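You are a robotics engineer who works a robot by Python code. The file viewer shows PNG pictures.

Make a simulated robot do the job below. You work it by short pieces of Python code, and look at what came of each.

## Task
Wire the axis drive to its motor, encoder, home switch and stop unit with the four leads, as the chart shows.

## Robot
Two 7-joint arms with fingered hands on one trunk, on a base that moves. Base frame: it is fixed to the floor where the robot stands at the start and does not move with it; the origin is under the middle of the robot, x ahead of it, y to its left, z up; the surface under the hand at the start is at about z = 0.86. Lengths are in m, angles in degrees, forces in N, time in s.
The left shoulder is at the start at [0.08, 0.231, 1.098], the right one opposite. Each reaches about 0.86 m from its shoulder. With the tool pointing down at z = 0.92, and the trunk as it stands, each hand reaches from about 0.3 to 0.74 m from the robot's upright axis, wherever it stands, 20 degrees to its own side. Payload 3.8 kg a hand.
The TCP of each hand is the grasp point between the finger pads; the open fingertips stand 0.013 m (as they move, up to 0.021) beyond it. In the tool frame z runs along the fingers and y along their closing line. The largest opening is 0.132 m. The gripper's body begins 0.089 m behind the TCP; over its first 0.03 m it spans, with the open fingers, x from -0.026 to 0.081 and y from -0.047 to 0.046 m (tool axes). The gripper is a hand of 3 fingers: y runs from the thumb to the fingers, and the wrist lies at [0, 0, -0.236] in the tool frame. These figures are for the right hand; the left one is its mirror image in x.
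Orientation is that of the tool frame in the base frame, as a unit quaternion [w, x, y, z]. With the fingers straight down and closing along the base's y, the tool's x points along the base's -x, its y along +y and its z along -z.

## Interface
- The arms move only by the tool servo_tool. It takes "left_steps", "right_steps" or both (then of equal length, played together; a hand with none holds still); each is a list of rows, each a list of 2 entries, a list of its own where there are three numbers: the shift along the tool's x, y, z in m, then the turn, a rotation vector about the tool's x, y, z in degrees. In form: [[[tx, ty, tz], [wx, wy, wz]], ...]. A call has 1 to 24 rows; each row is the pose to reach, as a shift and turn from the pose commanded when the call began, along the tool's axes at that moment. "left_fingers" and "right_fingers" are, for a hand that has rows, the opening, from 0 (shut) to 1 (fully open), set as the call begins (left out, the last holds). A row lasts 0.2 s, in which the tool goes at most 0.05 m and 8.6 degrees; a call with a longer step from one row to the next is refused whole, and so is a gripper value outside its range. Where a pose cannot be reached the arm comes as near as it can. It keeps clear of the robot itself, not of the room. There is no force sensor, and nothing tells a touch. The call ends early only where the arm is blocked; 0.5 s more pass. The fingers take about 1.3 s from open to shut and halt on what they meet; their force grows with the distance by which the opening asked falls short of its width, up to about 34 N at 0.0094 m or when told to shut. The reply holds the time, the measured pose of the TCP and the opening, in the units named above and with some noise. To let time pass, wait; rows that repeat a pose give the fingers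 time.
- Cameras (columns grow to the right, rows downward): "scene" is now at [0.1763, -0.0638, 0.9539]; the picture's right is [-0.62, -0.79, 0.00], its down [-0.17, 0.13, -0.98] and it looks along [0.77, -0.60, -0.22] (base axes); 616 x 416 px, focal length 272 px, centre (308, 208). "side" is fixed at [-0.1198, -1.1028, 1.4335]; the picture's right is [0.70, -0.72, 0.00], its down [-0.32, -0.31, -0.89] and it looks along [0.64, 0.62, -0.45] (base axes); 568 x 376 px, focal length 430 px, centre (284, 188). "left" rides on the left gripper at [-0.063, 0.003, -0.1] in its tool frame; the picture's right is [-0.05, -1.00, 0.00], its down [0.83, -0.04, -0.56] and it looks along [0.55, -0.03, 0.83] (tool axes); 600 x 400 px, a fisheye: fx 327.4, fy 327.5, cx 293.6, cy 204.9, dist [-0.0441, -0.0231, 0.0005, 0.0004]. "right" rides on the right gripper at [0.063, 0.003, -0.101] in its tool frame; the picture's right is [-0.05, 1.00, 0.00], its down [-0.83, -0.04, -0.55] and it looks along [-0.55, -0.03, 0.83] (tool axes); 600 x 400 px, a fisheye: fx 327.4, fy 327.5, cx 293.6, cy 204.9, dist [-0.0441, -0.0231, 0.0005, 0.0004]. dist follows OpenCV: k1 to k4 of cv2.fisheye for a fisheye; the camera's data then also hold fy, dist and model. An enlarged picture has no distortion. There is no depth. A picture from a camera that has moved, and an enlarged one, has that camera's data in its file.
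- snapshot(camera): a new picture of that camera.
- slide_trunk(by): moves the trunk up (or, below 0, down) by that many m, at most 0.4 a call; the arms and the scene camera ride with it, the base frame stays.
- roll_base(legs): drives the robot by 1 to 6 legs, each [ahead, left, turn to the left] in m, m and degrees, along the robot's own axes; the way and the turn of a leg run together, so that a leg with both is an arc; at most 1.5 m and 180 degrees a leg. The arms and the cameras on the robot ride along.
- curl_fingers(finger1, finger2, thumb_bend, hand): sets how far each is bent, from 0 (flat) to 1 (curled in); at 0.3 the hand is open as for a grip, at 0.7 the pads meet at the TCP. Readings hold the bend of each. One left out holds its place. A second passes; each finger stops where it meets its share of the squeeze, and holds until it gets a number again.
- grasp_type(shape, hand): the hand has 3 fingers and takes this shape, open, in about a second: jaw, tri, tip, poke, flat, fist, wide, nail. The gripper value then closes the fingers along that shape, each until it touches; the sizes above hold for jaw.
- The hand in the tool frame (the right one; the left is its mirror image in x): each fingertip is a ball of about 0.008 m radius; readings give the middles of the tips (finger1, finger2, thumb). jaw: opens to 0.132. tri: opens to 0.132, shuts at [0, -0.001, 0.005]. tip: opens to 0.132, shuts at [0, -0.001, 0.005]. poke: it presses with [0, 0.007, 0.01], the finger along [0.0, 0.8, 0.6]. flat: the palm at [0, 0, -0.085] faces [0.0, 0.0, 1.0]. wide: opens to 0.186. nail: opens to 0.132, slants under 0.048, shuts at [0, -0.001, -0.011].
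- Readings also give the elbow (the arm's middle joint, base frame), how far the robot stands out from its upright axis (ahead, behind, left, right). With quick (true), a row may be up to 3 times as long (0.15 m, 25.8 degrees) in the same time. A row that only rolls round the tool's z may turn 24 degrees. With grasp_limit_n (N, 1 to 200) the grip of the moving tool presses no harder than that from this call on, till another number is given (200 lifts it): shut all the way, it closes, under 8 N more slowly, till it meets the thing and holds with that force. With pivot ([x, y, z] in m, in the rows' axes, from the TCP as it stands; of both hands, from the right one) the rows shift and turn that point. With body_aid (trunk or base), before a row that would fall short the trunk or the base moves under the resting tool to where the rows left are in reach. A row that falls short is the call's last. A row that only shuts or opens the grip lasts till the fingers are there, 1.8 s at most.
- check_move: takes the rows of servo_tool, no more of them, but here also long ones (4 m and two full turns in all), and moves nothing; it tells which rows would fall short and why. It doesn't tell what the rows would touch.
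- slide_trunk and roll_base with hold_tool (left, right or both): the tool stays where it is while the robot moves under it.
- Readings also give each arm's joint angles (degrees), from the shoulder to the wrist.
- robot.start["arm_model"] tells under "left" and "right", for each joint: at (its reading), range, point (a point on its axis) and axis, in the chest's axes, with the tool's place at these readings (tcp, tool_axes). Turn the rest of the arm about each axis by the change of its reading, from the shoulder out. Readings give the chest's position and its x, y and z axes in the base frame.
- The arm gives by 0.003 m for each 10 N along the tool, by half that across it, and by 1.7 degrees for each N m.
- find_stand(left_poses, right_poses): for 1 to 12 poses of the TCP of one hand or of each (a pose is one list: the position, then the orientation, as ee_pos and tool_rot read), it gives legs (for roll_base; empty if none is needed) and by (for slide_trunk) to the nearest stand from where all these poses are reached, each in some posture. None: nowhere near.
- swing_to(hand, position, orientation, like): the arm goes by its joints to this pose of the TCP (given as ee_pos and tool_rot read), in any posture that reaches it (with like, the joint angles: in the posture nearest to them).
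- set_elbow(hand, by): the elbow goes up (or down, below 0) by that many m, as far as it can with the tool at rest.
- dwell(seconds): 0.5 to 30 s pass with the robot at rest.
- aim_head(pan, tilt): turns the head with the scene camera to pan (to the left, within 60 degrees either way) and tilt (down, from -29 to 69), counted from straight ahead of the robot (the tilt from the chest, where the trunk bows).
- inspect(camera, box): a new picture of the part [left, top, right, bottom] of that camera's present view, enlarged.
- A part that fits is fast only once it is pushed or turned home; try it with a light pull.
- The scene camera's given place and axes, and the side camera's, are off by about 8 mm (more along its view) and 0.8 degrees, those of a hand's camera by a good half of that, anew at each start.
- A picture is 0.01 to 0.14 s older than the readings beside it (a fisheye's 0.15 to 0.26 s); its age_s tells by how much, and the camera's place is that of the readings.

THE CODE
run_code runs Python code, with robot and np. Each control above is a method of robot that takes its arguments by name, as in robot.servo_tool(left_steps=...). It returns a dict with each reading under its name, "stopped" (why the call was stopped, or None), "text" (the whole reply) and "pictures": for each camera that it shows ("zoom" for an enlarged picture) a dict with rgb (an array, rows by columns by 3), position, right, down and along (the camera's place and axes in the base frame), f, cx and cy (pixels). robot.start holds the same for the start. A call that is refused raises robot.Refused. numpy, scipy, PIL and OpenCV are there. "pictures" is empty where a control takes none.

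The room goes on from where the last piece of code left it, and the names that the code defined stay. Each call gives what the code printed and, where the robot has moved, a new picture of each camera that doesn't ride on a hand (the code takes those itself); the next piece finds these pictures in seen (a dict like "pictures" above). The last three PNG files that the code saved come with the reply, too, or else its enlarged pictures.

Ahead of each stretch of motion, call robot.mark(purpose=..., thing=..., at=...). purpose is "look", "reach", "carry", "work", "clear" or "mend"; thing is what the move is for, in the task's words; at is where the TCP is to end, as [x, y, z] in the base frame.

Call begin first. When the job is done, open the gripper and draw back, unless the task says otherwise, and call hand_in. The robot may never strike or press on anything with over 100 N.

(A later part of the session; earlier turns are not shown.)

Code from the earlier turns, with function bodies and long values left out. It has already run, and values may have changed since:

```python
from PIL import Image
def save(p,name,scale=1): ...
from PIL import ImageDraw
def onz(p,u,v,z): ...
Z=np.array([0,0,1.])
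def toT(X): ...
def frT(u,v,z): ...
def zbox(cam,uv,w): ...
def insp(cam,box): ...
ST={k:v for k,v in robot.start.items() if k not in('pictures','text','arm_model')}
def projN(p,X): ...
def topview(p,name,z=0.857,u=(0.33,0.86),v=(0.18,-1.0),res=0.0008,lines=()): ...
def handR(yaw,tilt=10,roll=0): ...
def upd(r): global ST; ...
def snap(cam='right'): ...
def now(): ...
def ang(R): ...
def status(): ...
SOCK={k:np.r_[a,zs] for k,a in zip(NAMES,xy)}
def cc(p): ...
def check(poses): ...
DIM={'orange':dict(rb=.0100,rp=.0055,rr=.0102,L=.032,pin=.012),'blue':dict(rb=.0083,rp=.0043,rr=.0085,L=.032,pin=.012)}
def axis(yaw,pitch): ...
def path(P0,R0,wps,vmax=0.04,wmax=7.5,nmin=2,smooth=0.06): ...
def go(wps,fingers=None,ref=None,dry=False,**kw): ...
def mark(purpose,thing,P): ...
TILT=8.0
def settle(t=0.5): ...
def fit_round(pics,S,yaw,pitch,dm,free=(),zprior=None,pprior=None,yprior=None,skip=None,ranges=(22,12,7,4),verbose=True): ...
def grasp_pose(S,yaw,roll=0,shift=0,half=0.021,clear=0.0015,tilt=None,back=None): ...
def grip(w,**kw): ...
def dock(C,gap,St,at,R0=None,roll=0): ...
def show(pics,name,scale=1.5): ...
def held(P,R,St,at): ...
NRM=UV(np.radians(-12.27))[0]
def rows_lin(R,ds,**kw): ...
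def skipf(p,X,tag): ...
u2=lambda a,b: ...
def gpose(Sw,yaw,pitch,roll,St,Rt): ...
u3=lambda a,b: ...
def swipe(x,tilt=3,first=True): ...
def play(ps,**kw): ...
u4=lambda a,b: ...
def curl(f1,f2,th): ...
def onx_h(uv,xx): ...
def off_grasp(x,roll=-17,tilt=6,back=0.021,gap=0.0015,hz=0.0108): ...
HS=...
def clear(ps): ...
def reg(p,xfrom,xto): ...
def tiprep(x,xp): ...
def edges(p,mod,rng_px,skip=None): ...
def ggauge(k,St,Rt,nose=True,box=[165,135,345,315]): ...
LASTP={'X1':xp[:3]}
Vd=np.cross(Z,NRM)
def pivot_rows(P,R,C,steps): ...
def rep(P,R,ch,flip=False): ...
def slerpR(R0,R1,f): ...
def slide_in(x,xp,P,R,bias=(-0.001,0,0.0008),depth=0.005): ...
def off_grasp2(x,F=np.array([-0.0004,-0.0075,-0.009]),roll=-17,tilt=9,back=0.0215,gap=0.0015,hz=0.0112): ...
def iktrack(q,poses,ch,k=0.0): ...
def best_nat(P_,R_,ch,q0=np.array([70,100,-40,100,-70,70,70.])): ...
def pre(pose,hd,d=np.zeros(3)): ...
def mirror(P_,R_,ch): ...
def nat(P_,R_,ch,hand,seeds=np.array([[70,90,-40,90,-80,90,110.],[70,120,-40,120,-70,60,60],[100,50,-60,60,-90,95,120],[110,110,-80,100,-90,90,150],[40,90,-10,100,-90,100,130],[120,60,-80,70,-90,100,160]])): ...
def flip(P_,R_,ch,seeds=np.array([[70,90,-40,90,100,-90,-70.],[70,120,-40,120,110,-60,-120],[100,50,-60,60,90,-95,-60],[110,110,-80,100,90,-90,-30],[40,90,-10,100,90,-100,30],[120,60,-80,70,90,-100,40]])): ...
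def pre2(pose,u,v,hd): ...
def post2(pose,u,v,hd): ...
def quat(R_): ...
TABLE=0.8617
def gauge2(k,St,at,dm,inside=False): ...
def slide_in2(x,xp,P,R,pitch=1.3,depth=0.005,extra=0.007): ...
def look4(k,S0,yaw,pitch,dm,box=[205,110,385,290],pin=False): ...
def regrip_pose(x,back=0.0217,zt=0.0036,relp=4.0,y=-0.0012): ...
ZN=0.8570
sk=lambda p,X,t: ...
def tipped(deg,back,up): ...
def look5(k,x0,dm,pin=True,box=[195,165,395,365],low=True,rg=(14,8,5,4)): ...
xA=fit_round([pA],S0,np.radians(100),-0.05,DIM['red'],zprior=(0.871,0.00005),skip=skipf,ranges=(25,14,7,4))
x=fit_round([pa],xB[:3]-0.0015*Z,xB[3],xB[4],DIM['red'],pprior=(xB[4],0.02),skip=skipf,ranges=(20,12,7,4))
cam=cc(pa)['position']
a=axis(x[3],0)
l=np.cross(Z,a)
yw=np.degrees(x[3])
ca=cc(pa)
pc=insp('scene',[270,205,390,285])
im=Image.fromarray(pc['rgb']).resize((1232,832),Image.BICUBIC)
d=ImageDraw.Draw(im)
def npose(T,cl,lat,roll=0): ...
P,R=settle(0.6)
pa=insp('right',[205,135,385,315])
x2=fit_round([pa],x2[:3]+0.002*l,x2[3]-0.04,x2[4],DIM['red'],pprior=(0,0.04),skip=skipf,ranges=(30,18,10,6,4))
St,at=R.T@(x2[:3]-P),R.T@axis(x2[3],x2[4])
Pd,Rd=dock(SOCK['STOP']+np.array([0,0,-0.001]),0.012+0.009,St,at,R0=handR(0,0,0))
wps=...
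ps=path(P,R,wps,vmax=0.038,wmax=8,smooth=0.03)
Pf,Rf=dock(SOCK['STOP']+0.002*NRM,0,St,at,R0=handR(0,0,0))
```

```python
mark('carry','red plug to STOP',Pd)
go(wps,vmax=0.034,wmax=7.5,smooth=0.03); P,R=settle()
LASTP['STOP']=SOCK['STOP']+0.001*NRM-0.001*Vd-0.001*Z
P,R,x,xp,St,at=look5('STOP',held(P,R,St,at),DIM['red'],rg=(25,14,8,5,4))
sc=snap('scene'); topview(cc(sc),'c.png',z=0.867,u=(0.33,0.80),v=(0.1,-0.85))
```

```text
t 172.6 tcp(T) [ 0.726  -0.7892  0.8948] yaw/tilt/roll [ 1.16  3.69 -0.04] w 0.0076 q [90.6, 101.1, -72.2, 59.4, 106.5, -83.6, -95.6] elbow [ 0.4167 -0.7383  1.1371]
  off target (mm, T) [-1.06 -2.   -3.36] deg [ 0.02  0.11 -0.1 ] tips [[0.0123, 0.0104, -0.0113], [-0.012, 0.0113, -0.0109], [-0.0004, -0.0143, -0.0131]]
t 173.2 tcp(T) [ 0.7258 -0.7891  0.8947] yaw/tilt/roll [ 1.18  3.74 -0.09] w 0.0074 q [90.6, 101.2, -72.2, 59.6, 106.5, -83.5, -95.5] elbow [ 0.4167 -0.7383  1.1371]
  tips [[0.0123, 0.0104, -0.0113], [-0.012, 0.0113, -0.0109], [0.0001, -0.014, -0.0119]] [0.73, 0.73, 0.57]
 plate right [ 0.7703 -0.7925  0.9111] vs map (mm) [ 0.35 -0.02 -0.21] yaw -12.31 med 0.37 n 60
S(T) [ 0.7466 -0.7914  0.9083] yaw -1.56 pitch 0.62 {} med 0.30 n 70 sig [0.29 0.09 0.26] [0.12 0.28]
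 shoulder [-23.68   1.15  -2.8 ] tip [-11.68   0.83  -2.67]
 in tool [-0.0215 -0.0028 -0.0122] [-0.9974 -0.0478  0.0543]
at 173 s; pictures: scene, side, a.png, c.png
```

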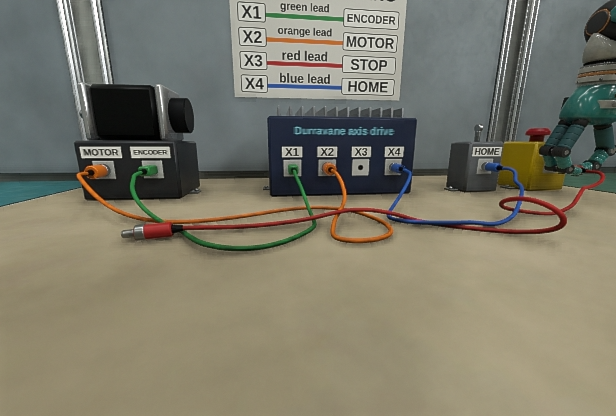

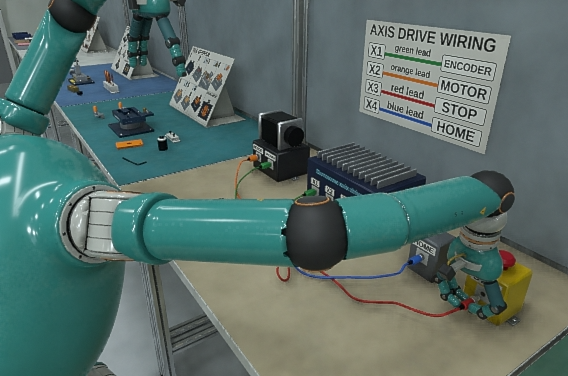

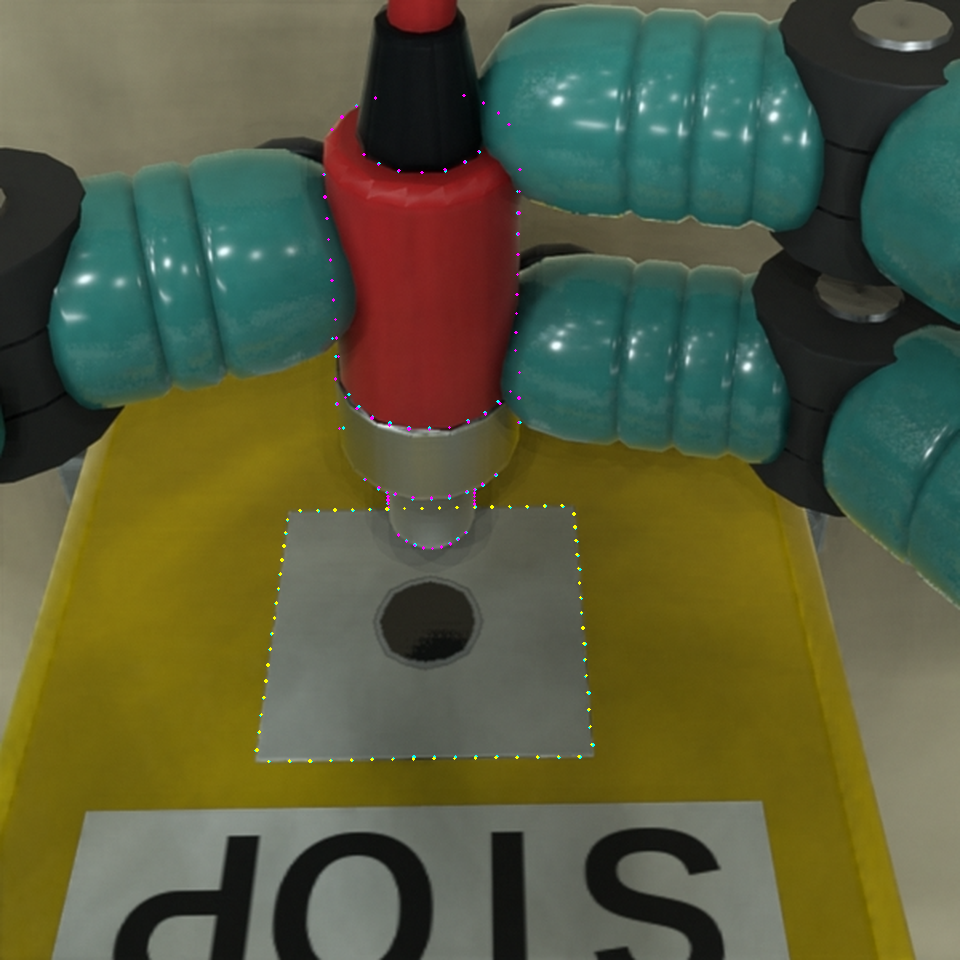

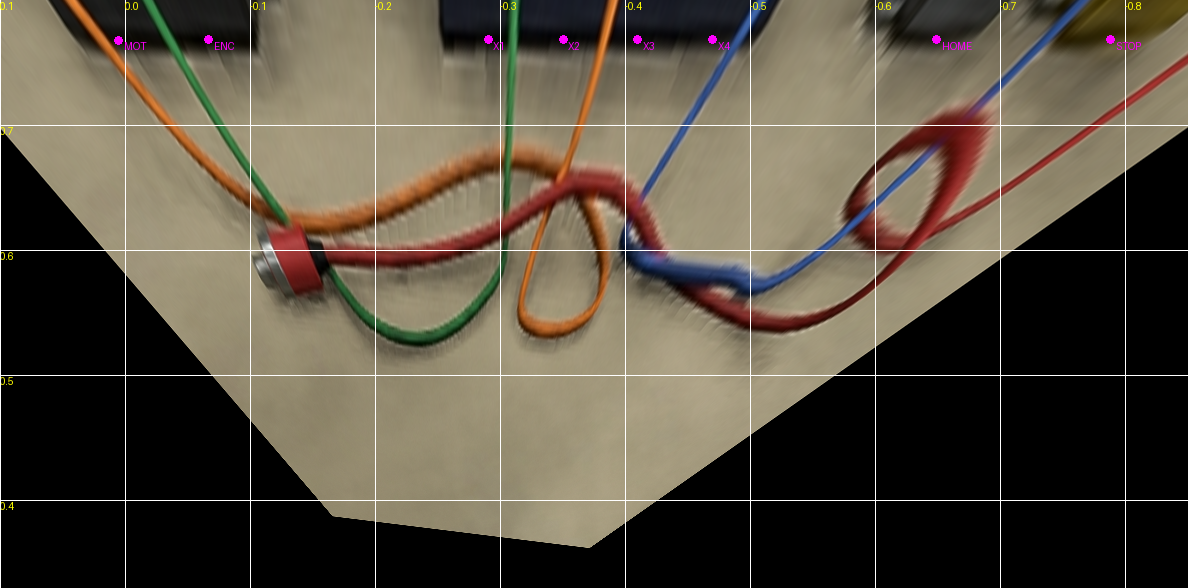

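```python
def slide_in3(x,xp,P,R,pitch=0.5,depth=0.005,extra=0.007):
    St=R.T@(x[:3]-P); at=R.T@axis(x[3],x[4]-np.radians(pitch)); g0=(xp[:3]-x[:3])@NRM; g1=0.012-depth; C=xp[:3]-0.006*np.sin(np.radians(pitch))*Z
    gs=[max(min(g0-0.004,0.018),0.015)]; gs+=list(np.linspace(gs[0],g1,4)[1:])
    ps=[dock(C,g,St,at,R0=R) for g in gs]; P1,R1=play(ps); lag=(ps[-1][0]-P1)@NRM; print('gaps',np.round(gs,4),'lag %.4f'%lag)
    if lag<0.0033:
        rows_lin(R1,[0.0045*NRM,0.009*NRM,(g1+extra-0.002)*NRM,(g1+extra)*NRM,(g1+extra)*NRM]); P2,R2=now(); lag=lag+g1+extra-(P2-P1)@NRM; print('pressing by %.4f'%lag)
    return lag
mark('work','red plug into STOP',P+0.0237*NRM+0.0027*Z)
lag=slide_in3(x,xp,P,R)
P,R=now(); x0=held(P,R,St,at); P,R,x,xp,St,at=look5('STOP',x0,DIM['red'],pin=False,low=False,rg=(25,14,8,5,4))
save(insp('side',[440,235,560,335]),'b.png',1.6)
```

```text
t 174.7 tcp(T) [ 0.7397 -0.7893  0.8983] yaw/tilt/roll [2.73 3.24 0.18] w 0.0073 q [93.9, 96.4, -74.2, 51.4, 105.5, -85.8, -100.2] elbow [ 0.4355 -0.7249  1.1312]
  off [-2.75  1.48  0.8 ]
gaps [0.018  0.0143 0.0107 0.007 ] lag 0.0027
t 175.8 tcp(T) [ 0.7485 -0.7906  0.8987] yaw/tilt/roll [2.8  2.91 0.1 ] w 0.0071 q [95.0, 93.1, -73.9, 45.7, 104.0, -87.3, -102.3] elbow [ 0.4508 -0.7136  1.1251]
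  asked (mm,T) [14.    0.01  0.  ] went [ 8.82 -1.3   0.41] tips [[0.0123, 0.0104, -0.0113], [-0.012, 0.0113, -0.0109], [0.0003, -0.0136, -0.0133]]
pressing by 0.0079
 plate right [ 0.7695 -0.7914  0.9116] vs map (mm) [-0.65  0.05  0.53] yaw -12.21 med 0.21 n 35
S(T) [ 0.7688 -0.7916  0.9121] yaw 1.00 pitch -0.26 {} med 0.25 n 46 sig [0.31 0.12 0.25] [0.21 0.41]
 shoulder [-0.67 -0.12  0.54] tip [11.32  0.09  0.48]
 in tool [-0.0209 -0.0019 -0.0124] [-0.998  -0.0314  0.0551]
at 176 s; pictures: scene, side, a.png, b.png
```

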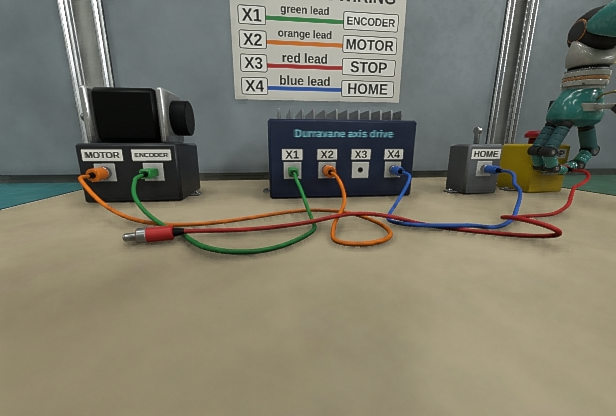

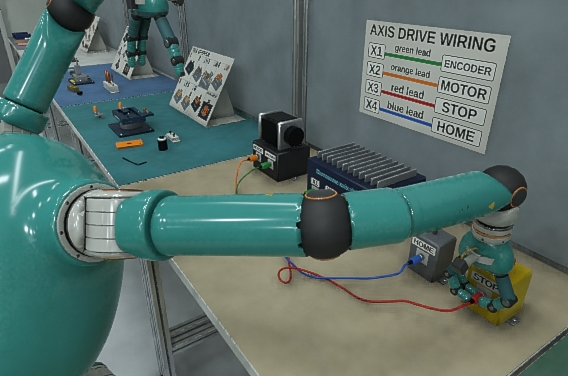

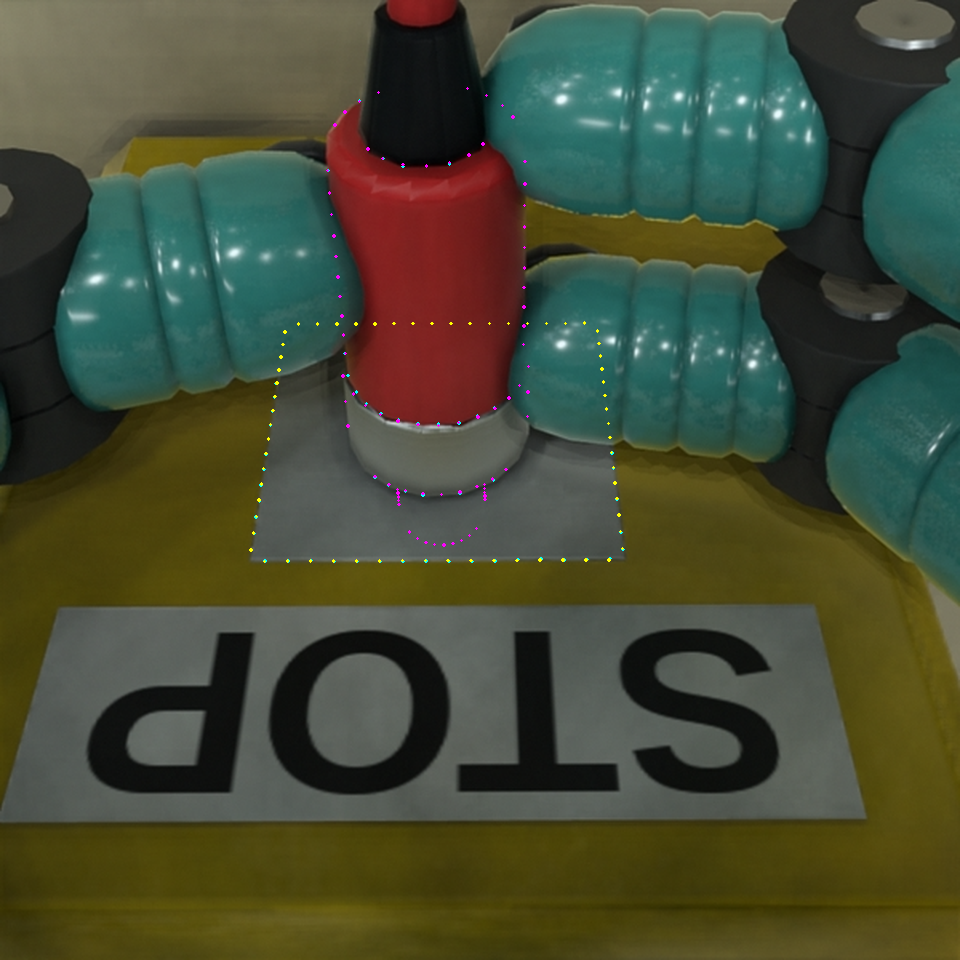

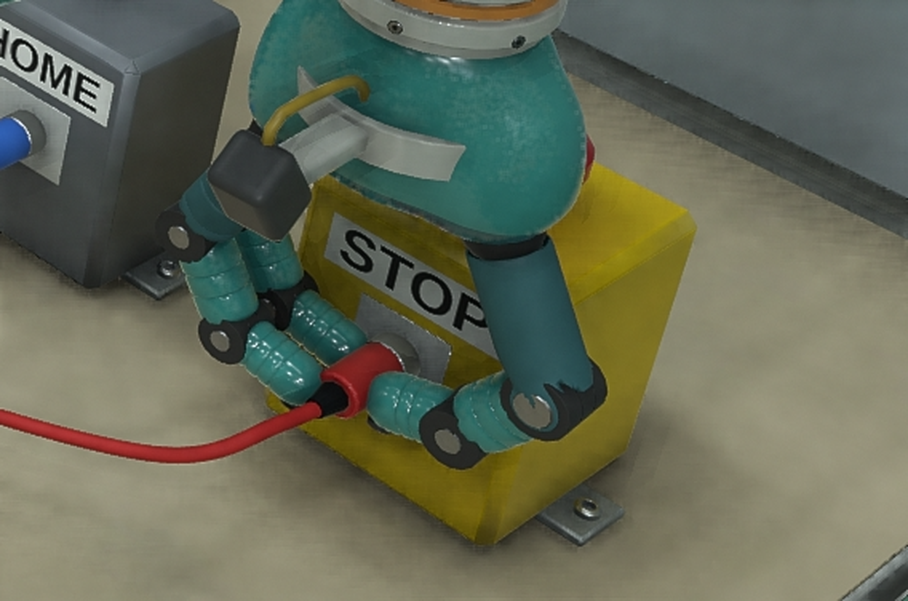

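```python
mark('work','red plug in STOP: light pull',P)
rows_lin(R,[-0.006*NRM,-0.0105*NRM,-0.0105*NRM])
P,R,x,xp,St,at=look5('STOP',x,DIM['red'],pin=False,low=False)
sc=snap('scene'); pA=insp('scene',[105,195,215,269])
xA=fit_round([pA],xA[:3],xA[3],xA[4],DIM['red'],zprior=(0.871,0.00005),skip=skipf,ranges=(25,14,7,4)); show([pA],'b.png',1.5)
ps_=insp('side',[435,245,535,335]); save(ps_,'c.png',1.8); print(ps_['rgb'].shape)
```

```text
t 176.9 tcp(T) [ 0.7484 -0.7892  0.8977] yaw/tilt/roll [2.8  3.42 0.08] w 0.0071 q [94.1, 94.9, -73.5, 48.9, 104.6, -86.3, -101.1] elbow [ 0.4444 -0.7195  1.1292]
  asked (mm,T) [-10.5   -0.01  -0.  ] went [-0.05  1.43 -0.98] tips [[0.0123, 0.0104, -0.0113], [-0.012, 0.0113, -0.0109], [0.0003, -0.0136, -0.0133]]
 plate right [ 0.7703 -0.7908  0.9109] vs map (mm) [ 0.73 -0.07 -0.56] yaw -12.31 med 0.13 n 35
S(T) [ 0.7695 -0.7907  0.9114] yaw -0.26 pitch 0.19 {} med 0.28 n 49 sig [0.3  0.11 0.24] [0.2 0.4]
 shoulder [-0.81  0.09  0.53] tip [11.19  0.03  0.57]
 in tool [-0.0217 -0.0025 -0.0124] [-0.997  -0.0534  0.0563]
S(T) [ 0.5701 -0.1261  0.871 ] yaw 97.92 pitch -2.15 {} med 0.17 n 87 sig [0.2  0.07 0.05] [0.32 0.17]
(376, 568, 3)
at 177 s; pictures: scene, side, a.png, b.png, c.png
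```

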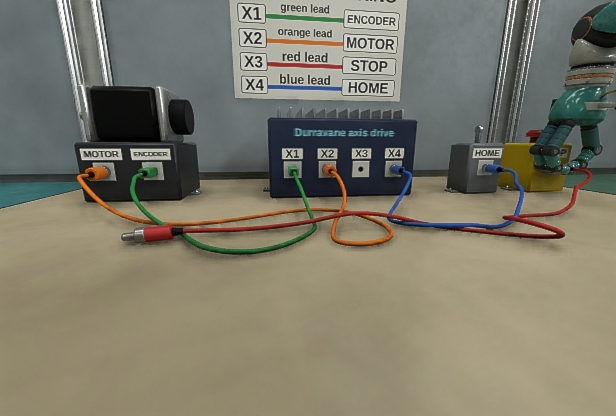

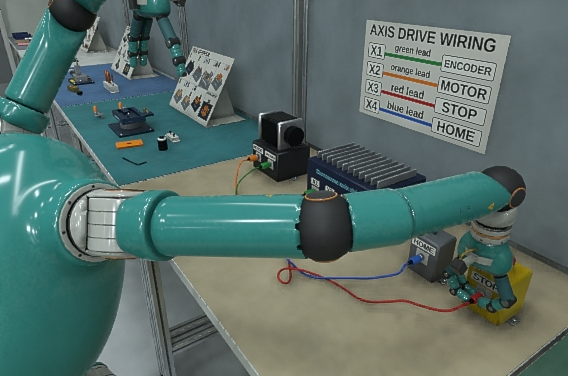

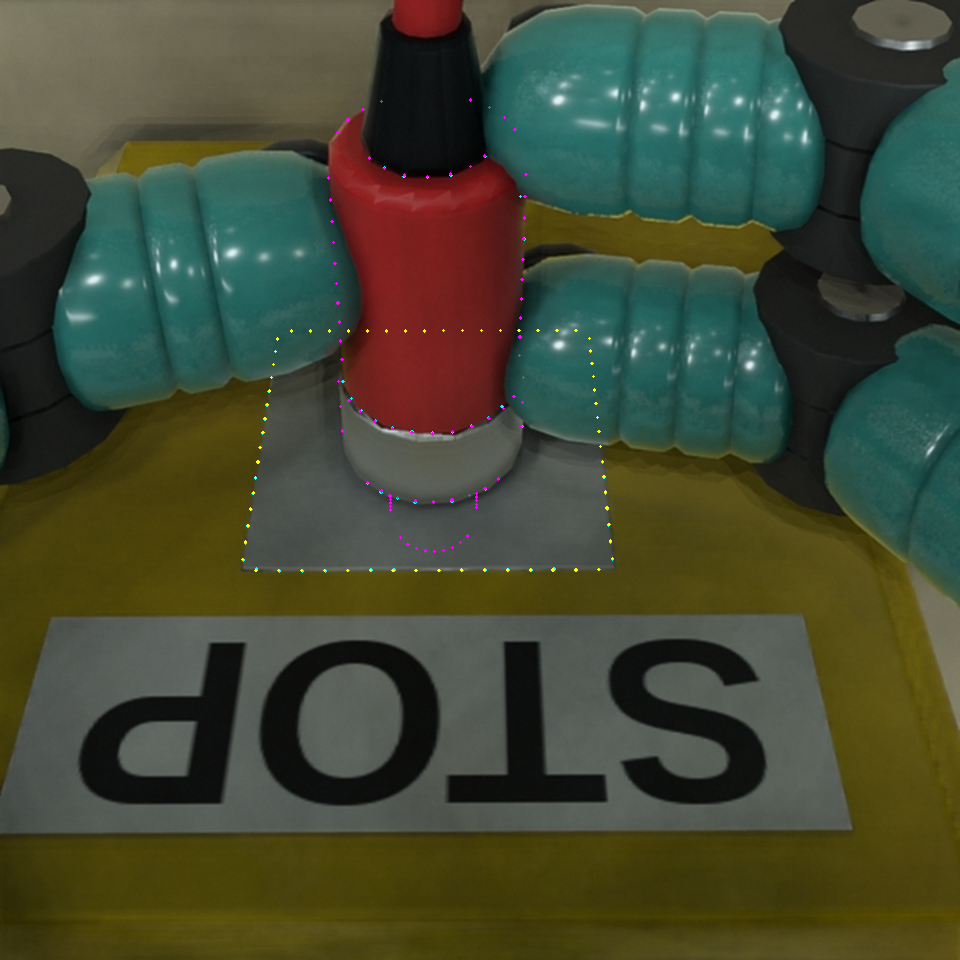

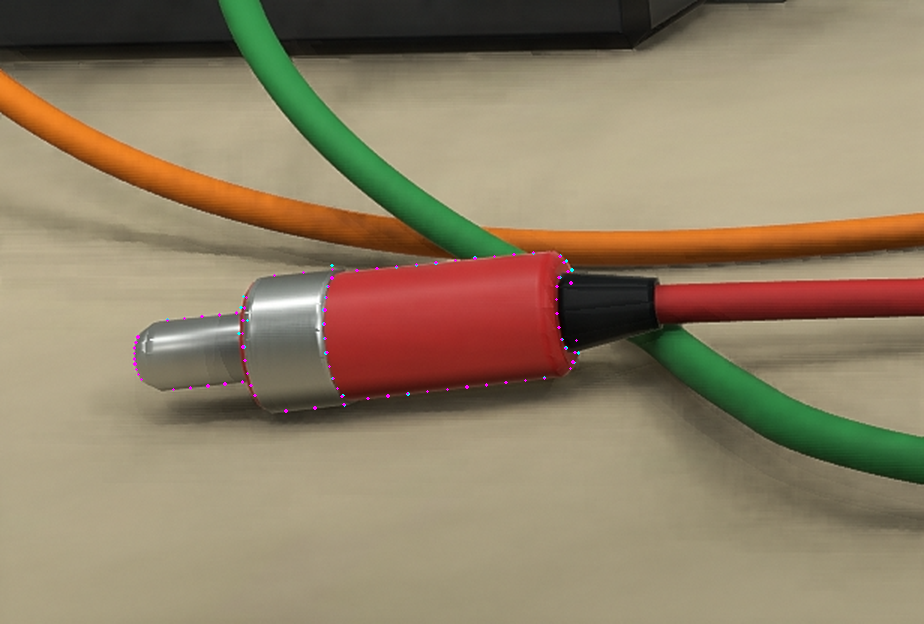

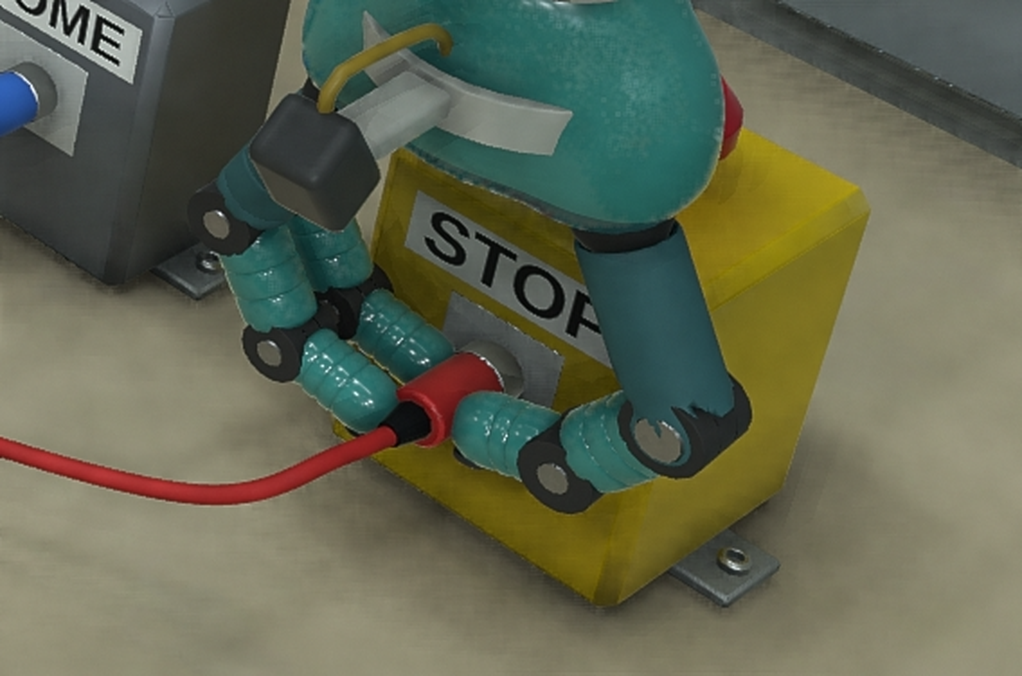

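```python
import inspect as _i
print(status())
print(xA, DIM['red'], ZN, TABLE, SOCK)
```

```text
t 176.9 tcp(T) [ 0.7484 -0.7892  0.8977] yaw/tilt/roll [2.8  3.42 0.08] w 0.0071 q [94.1, 94.9, -73.5, 48.9, 104.6, -86.3, -101.1] elbow [ 0.4444 -0.7195  1.1292]
(array([ 0.5631, -0.9305,  0.8977]), array([[-0.9845,  0.1651,  0.0591],
       [ 0.1649,  0.9863, -0.0086],
       [-0.0597,  0.0013, -0.9982]]))
[ 0.5302 -0.2446  0.871   1.709  -0.0375] {'rb': 0.0074, 'rp': 0.00395, 'rr': 0.0078, 'L': 0.0322, 'pin': 0.012, 'rboot': 0.0048, 's0': 0.0008, 's1': 0.009, 'k': 0.0022, 's2': 0.0006} 0.857 0.8617 {'X1': array([ 0.6885, -0.4476,  0.9129]), 'X2': array([ 0.6758, -0.5061,  0.9129]), 'X3': array([ 0.6631, -0.5645,  0.9129]), 'X4': array([ 0.6504, -0.623 ,  0.9129]), 'ENC': array([ 0.7362, -0.2292,  0.9129]), 'MOT': array([ 0.7514, -0.1589,  0.9129]), 'HOME': array([ 0.6122, -0.7981,  0.9129]), 'STOP': array([ 0.5826, -0.9343,  0.9129])}
at 177 s; pictures: none, as the robot has not moved
```

```python
ps=snap('scene'); pd=snap('side'); pr=snap('right')
save(ps,'s.png',2); save(pd,'d.png',2); save(pr,'r.png',1.5)
```

```text
at 177 s; pictures: s.png, d.png, r.png
```

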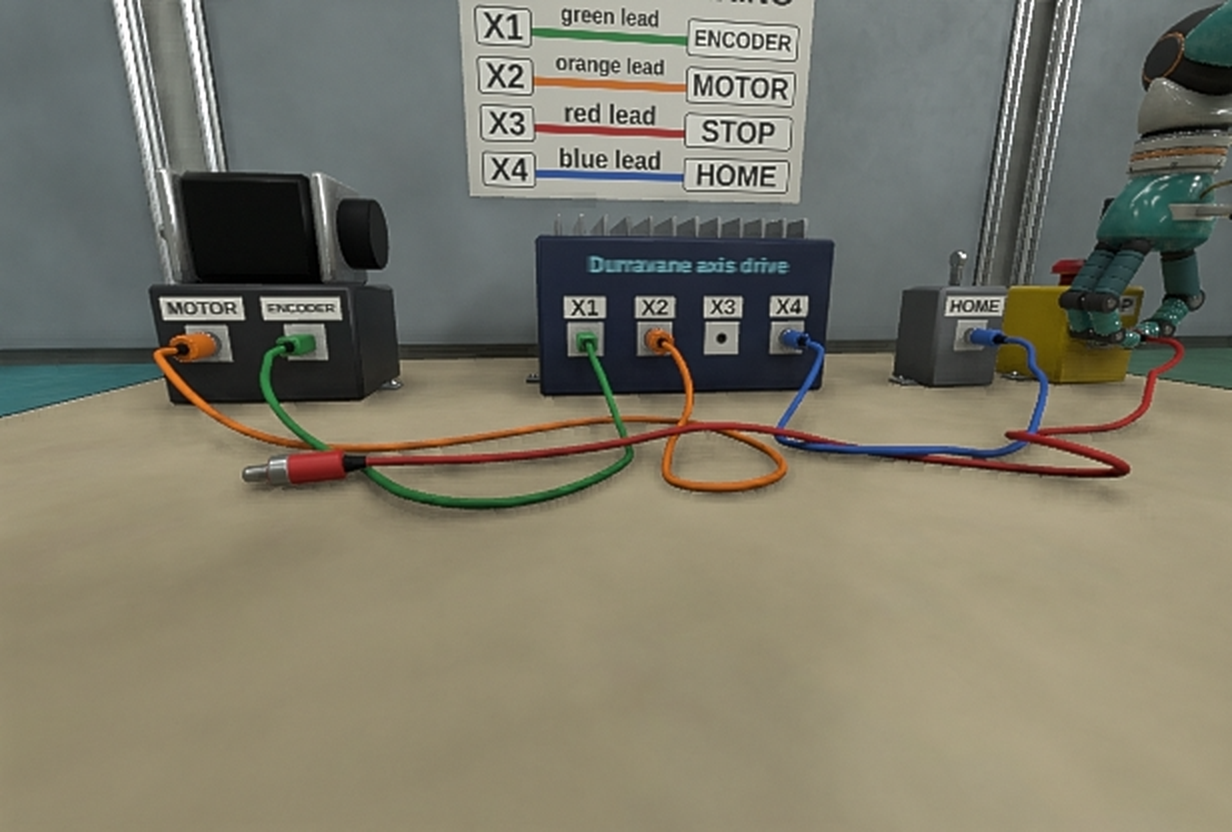

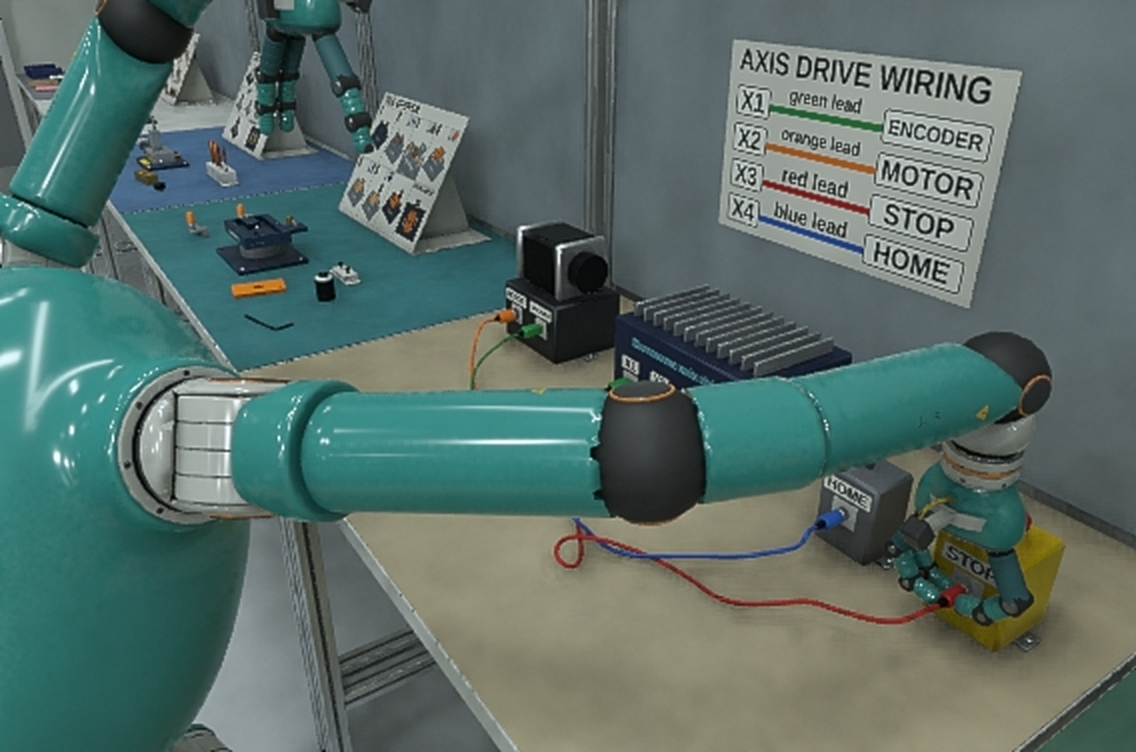

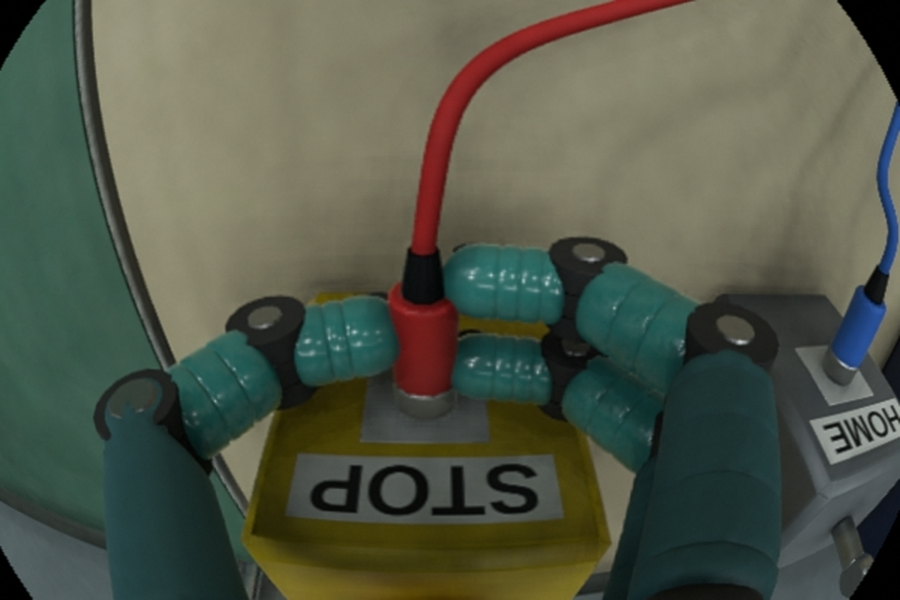

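```python
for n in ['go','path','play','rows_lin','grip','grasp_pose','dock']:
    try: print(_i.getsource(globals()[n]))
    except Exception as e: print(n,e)
print(HS, TILT)
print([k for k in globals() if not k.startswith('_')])
pc=insp('scene',zbox('scene',projN(cc(snap('scene')),xA[:3]-0.02*axis(xA[3],xA[4])),130)); 
x=fit_round([pc],xA[:3],xA[3],xA[4],DIM['red'],zprior=(0.871,0.0005),pprior=(xA[4],0.03),skip=skipf); show([pc],'a.png',1.7)
topview(cc(ps),'t.png',z=0.866,u=(0.42,0.80),v=(0.08,-0.9))
```

```text
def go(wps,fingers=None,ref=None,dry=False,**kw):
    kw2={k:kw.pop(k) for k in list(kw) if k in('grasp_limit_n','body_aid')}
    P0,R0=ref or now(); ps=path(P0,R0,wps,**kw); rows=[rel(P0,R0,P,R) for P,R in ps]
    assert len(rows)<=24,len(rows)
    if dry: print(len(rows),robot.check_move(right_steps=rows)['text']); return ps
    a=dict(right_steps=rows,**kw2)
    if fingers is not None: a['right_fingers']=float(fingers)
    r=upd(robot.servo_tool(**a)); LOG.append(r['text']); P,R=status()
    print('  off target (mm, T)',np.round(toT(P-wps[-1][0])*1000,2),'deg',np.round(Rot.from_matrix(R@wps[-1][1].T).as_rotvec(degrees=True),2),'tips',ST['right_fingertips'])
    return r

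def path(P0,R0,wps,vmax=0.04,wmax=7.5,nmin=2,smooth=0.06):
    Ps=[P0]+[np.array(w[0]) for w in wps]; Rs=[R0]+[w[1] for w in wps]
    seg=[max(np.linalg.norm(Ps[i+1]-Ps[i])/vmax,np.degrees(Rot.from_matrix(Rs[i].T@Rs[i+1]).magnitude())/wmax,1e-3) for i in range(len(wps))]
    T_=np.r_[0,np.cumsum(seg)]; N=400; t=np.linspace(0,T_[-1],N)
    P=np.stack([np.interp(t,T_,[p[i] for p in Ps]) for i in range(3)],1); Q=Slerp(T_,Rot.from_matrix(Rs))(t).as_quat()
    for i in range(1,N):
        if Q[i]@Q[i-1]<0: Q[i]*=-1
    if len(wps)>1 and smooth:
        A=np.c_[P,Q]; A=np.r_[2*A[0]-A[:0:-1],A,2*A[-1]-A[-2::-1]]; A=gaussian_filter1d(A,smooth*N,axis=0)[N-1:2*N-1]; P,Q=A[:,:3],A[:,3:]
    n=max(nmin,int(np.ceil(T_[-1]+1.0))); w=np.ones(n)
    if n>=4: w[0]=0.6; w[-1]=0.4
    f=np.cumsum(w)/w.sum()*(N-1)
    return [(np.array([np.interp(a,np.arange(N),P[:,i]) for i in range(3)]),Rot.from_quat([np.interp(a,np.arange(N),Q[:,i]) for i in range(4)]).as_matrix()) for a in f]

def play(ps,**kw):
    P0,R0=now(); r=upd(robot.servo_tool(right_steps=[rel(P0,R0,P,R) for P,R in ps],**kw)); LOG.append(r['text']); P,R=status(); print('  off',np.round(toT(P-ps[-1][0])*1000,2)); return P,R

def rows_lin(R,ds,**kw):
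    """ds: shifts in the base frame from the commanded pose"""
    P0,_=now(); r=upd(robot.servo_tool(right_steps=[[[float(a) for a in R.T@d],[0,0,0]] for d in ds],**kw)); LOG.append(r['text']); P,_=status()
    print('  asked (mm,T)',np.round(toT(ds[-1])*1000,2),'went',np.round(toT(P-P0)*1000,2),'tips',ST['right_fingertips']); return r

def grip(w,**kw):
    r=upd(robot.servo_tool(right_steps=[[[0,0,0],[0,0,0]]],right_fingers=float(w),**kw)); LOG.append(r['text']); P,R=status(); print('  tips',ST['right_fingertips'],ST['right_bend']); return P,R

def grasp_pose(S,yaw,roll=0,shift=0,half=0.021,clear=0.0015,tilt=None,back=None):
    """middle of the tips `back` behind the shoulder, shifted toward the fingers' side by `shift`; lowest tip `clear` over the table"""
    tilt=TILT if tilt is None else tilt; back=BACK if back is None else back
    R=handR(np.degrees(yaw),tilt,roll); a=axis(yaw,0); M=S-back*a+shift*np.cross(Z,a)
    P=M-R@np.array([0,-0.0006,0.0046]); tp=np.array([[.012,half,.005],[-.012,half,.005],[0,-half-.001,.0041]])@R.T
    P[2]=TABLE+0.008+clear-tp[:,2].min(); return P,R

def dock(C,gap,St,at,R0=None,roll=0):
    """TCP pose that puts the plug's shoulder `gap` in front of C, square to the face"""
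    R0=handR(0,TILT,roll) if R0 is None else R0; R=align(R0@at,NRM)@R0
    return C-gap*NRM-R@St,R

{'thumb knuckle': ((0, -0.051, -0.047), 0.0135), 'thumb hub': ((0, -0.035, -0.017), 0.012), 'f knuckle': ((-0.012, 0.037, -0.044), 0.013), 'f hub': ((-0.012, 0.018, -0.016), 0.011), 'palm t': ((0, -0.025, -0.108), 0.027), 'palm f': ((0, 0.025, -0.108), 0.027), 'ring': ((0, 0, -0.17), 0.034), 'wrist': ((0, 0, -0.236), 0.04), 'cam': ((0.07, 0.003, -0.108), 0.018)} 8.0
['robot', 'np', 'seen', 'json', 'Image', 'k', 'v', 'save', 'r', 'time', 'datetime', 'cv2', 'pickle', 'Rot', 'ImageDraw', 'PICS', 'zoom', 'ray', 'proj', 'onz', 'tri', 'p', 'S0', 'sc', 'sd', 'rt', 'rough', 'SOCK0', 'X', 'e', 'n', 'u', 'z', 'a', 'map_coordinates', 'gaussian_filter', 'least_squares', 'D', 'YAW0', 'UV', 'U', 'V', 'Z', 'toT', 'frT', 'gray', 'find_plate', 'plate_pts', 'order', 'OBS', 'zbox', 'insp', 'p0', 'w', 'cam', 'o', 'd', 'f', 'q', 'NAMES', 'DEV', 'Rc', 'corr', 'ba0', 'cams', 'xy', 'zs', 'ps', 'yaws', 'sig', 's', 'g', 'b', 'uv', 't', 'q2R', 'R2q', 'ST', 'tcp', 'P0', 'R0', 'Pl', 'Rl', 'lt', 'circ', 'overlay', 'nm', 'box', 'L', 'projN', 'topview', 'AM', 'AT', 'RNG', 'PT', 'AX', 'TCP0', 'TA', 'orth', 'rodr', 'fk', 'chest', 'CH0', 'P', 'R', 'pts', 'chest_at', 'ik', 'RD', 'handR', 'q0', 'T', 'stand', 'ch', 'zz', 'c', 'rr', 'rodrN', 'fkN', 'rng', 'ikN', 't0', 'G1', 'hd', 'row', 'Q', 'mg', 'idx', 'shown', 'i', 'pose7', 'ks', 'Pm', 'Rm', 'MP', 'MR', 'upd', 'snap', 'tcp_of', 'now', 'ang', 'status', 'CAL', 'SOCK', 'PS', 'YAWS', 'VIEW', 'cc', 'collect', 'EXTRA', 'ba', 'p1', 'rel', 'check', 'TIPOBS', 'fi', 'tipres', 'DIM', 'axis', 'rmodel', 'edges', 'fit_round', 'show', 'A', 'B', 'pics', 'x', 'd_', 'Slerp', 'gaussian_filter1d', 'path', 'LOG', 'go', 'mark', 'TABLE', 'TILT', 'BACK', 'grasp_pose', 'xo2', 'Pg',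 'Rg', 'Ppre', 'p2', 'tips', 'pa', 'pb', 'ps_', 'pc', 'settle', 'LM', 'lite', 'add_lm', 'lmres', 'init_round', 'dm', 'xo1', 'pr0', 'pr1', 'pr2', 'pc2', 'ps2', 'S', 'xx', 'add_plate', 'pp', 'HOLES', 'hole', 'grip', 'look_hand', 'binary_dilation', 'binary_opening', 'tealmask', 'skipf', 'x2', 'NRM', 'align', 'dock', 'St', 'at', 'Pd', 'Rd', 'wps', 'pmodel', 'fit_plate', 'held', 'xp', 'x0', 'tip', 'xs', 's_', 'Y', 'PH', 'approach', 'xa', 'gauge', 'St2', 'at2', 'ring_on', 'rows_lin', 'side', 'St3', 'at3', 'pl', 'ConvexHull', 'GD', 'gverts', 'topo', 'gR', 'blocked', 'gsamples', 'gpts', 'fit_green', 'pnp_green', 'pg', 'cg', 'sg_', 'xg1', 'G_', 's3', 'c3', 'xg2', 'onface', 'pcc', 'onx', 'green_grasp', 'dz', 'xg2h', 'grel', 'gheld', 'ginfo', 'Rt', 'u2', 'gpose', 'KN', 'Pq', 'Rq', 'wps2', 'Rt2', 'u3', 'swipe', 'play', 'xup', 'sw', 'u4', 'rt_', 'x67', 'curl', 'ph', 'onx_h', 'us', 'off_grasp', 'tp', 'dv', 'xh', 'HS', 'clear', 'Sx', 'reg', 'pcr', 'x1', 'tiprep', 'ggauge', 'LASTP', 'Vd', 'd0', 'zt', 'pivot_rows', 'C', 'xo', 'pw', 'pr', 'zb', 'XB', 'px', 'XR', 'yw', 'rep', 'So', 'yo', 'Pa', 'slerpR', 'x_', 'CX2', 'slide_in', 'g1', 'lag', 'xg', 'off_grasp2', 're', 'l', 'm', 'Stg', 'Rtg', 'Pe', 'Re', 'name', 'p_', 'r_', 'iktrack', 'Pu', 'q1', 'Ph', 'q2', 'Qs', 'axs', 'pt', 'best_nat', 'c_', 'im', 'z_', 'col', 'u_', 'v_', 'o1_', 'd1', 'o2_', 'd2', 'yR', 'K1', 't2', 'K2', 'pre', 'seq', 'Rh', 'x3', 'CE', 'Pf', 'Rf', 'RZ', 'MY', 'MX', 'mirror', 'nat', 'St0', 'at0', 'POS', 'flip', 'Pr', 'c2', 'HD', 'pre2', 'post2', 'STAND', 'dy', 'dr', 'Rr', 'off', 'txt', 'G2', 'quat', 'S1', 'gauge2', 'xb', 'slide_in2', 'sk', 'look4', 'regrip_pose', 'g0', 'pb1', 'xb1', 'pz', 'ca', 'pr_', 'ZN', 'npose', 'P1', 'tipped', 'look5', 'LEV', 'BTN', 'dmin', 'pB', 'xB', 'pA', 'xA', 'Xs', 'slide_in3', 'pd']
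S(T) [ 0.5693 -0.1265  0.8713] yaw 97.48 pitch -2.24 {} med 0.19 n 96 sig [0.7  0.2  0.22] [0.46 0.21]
at 177 s; pictures: a.png, t.png
```

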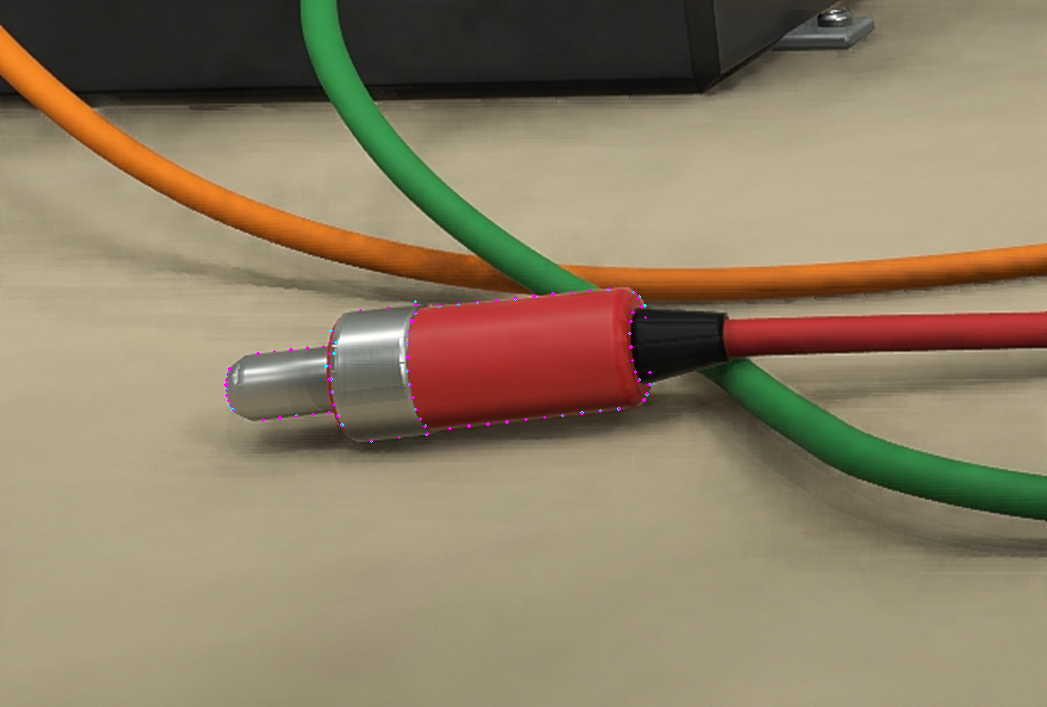

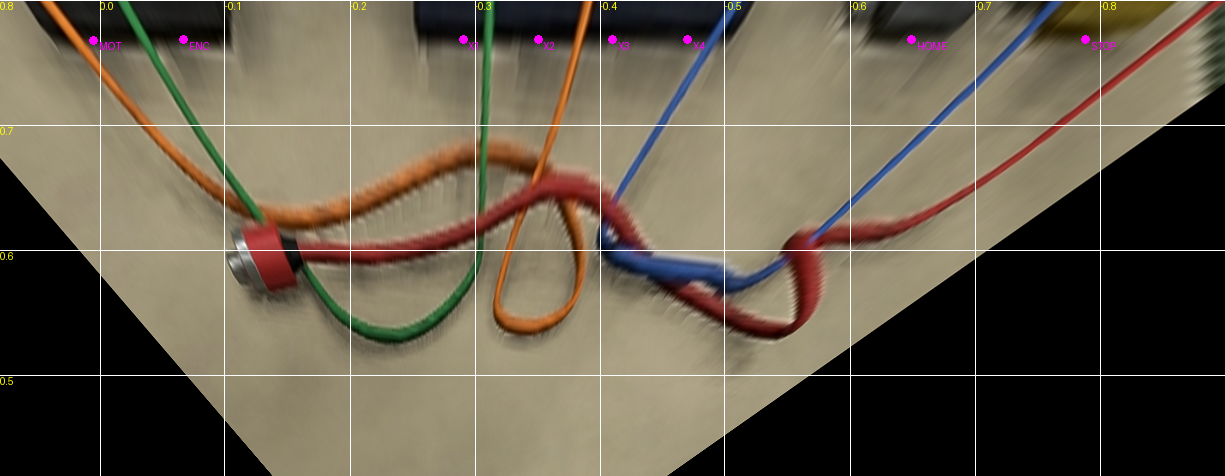

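```python
xA=x.copy(); xA[2]=0.8692
P0,R0=now()
Pg,Rg=grasp_pose(xA[:3],xA[3],half=0.018,clear=0.0,tilt=2.0,back=0.0215); print(toT(Pg))
a_=axis(xA[3],0)
Ph=Pg+0.030*Z+0.010*a_
wpsA=[(P0-0.016*NRM+0.035*Z,R0),(frT(0.69,-0.72,0.972),slerpR(R0,Rg,0.12)),(frT(0.60,-0.27,0.975),slerpR(R0,Rg,0.85)),(Ph+0.025*Z-0.012*a_,Rg),(Ph,Rg)]
pp=go(wpsA,dry=True,vmax=0.045,smooth=0.03)
for P,R in pp: print(np.round(toT(P),3))
clear(pp)
```

```text
[ 0.5715 -0.1481  0.8751]
18 every row is in reach
right fingertips at the last pose, as now bent (base frame): [[0.514, -0.268, 0.917], [0.516, -0.244, 0.918], [0.54, -0.258, 0.919]]
[ 0.737 -0.786  0.92 ]
[ 0.717 -0.764  0.946]
[ 0.698 -0.73   0.964]
[ 0.685 -0.691  0.972]
[ 0.676 -0.648  0.972]
[ 0.667 -0.605  0.973]
[ 0.658 -0.562  0.973]
[ 0.65  -0.519  0.973]
[ 0.641 -0.476  0.974]
[ 0.633 -0.433  0.974]
[ 0.624 -0.39   0.974]
[ 0.615 -0.347  0.974]
[ 0.607 -0.304  0.975]
[ 0.598 -0.262  0.97 ]
[ 0.588 -0.221  0.957]
[ 0.579 -0.181  0.941]
[ 0.572 -0.148  0.918]
[ 0.57  -0.138  0.905]
  clearance: face 0.0048 (wrist), table 0.0481 (thumb hub)
at 177 s; pictures: scene, side
```

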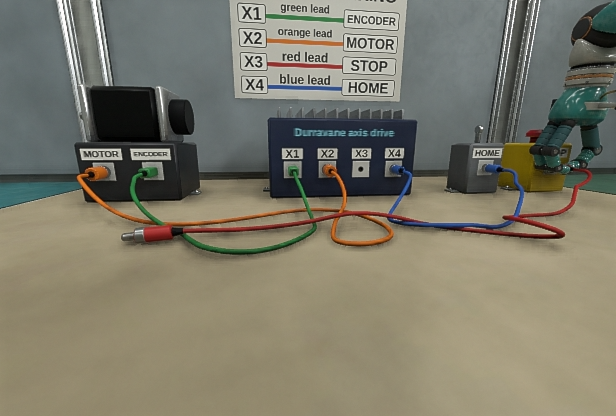

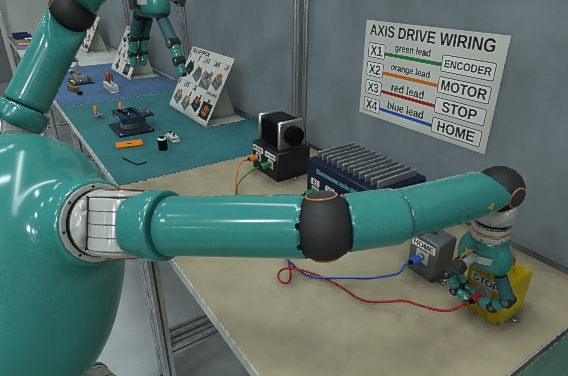

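```python
mark('clear','red lead plug in STOP',P0)
r=upd(robot.grasp_type(shape='jaw',hand='right')); P0,R0=status(); print(r['stopped'],ST['right_fingertips'])
pq=insp('right',[195,165,395,365]); save(pq,'q.png',1.2)
wpsA[0]=(P0-0.016*NRM+0.038*Z,R0)
mark('reach','red lead, second plug',Ph)
r=go(wpsA,fingers=0.2,vmax=0.045,smooth=0.03); print(r['stopped'])
settle(); pa=snap('right'); save(pa,'r.png',1.6)
```

```text
t 177.8 tcp(T) [ 0.7452 -0.7898  0.8975] yaw/tilt/roll [2.78 3.28 0.14] w 0.1308 q [94.0, 95.1, -73.5, 49.3, 104.8, -86.3, -100.9] elbow [ 0.442  -0.7176  1.1271]
None [[0.0114, 0.071, 0.0061], [-0.0116, 0.0707, 0.0056], [-0.0005, -0.0709, 0.006]]
t 181.9 tcp(T) [ 0.5714 -0.1382  0.905 ] yaw/tilt/roll [97.35  1.95 -0.28] w 0.0271 q [118.2, 41.5, -71.5, 94.9, 96.4, -92.0, -93.0] elbow [ 0.5643 -0.4456  1.1159]
  off target (mm, T) [ 1.22 -0.06 -0.1 ] deg [-0.07 -0.28 -0.14] tips [[0.0117, 0.021, 0.0054], [-0.0113, 0.0207, 0.0046], [-0.0004, -0.022, 0.0034]]
None
t 182.4 tcp(T) [ 0.5714 -0.1381  0.9049] yaw/tilt/roll [97.33  2.06 -0.32] w 0.0271 q [118.1, 41.5, -71.5, 95.0, 96.4, -91.9, -92.9] elbow [ 0.5643 -0.4456  1.1159]
  tips [[0.0117, 0.021, 0.0054], [-0.0113, 0.0207, 0.0046], [-0.0004, -0.022, 0.0034]] [0.62, 0.62, 0.62]
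at 182 s; pictures: scene, side, q.png, r.png
```

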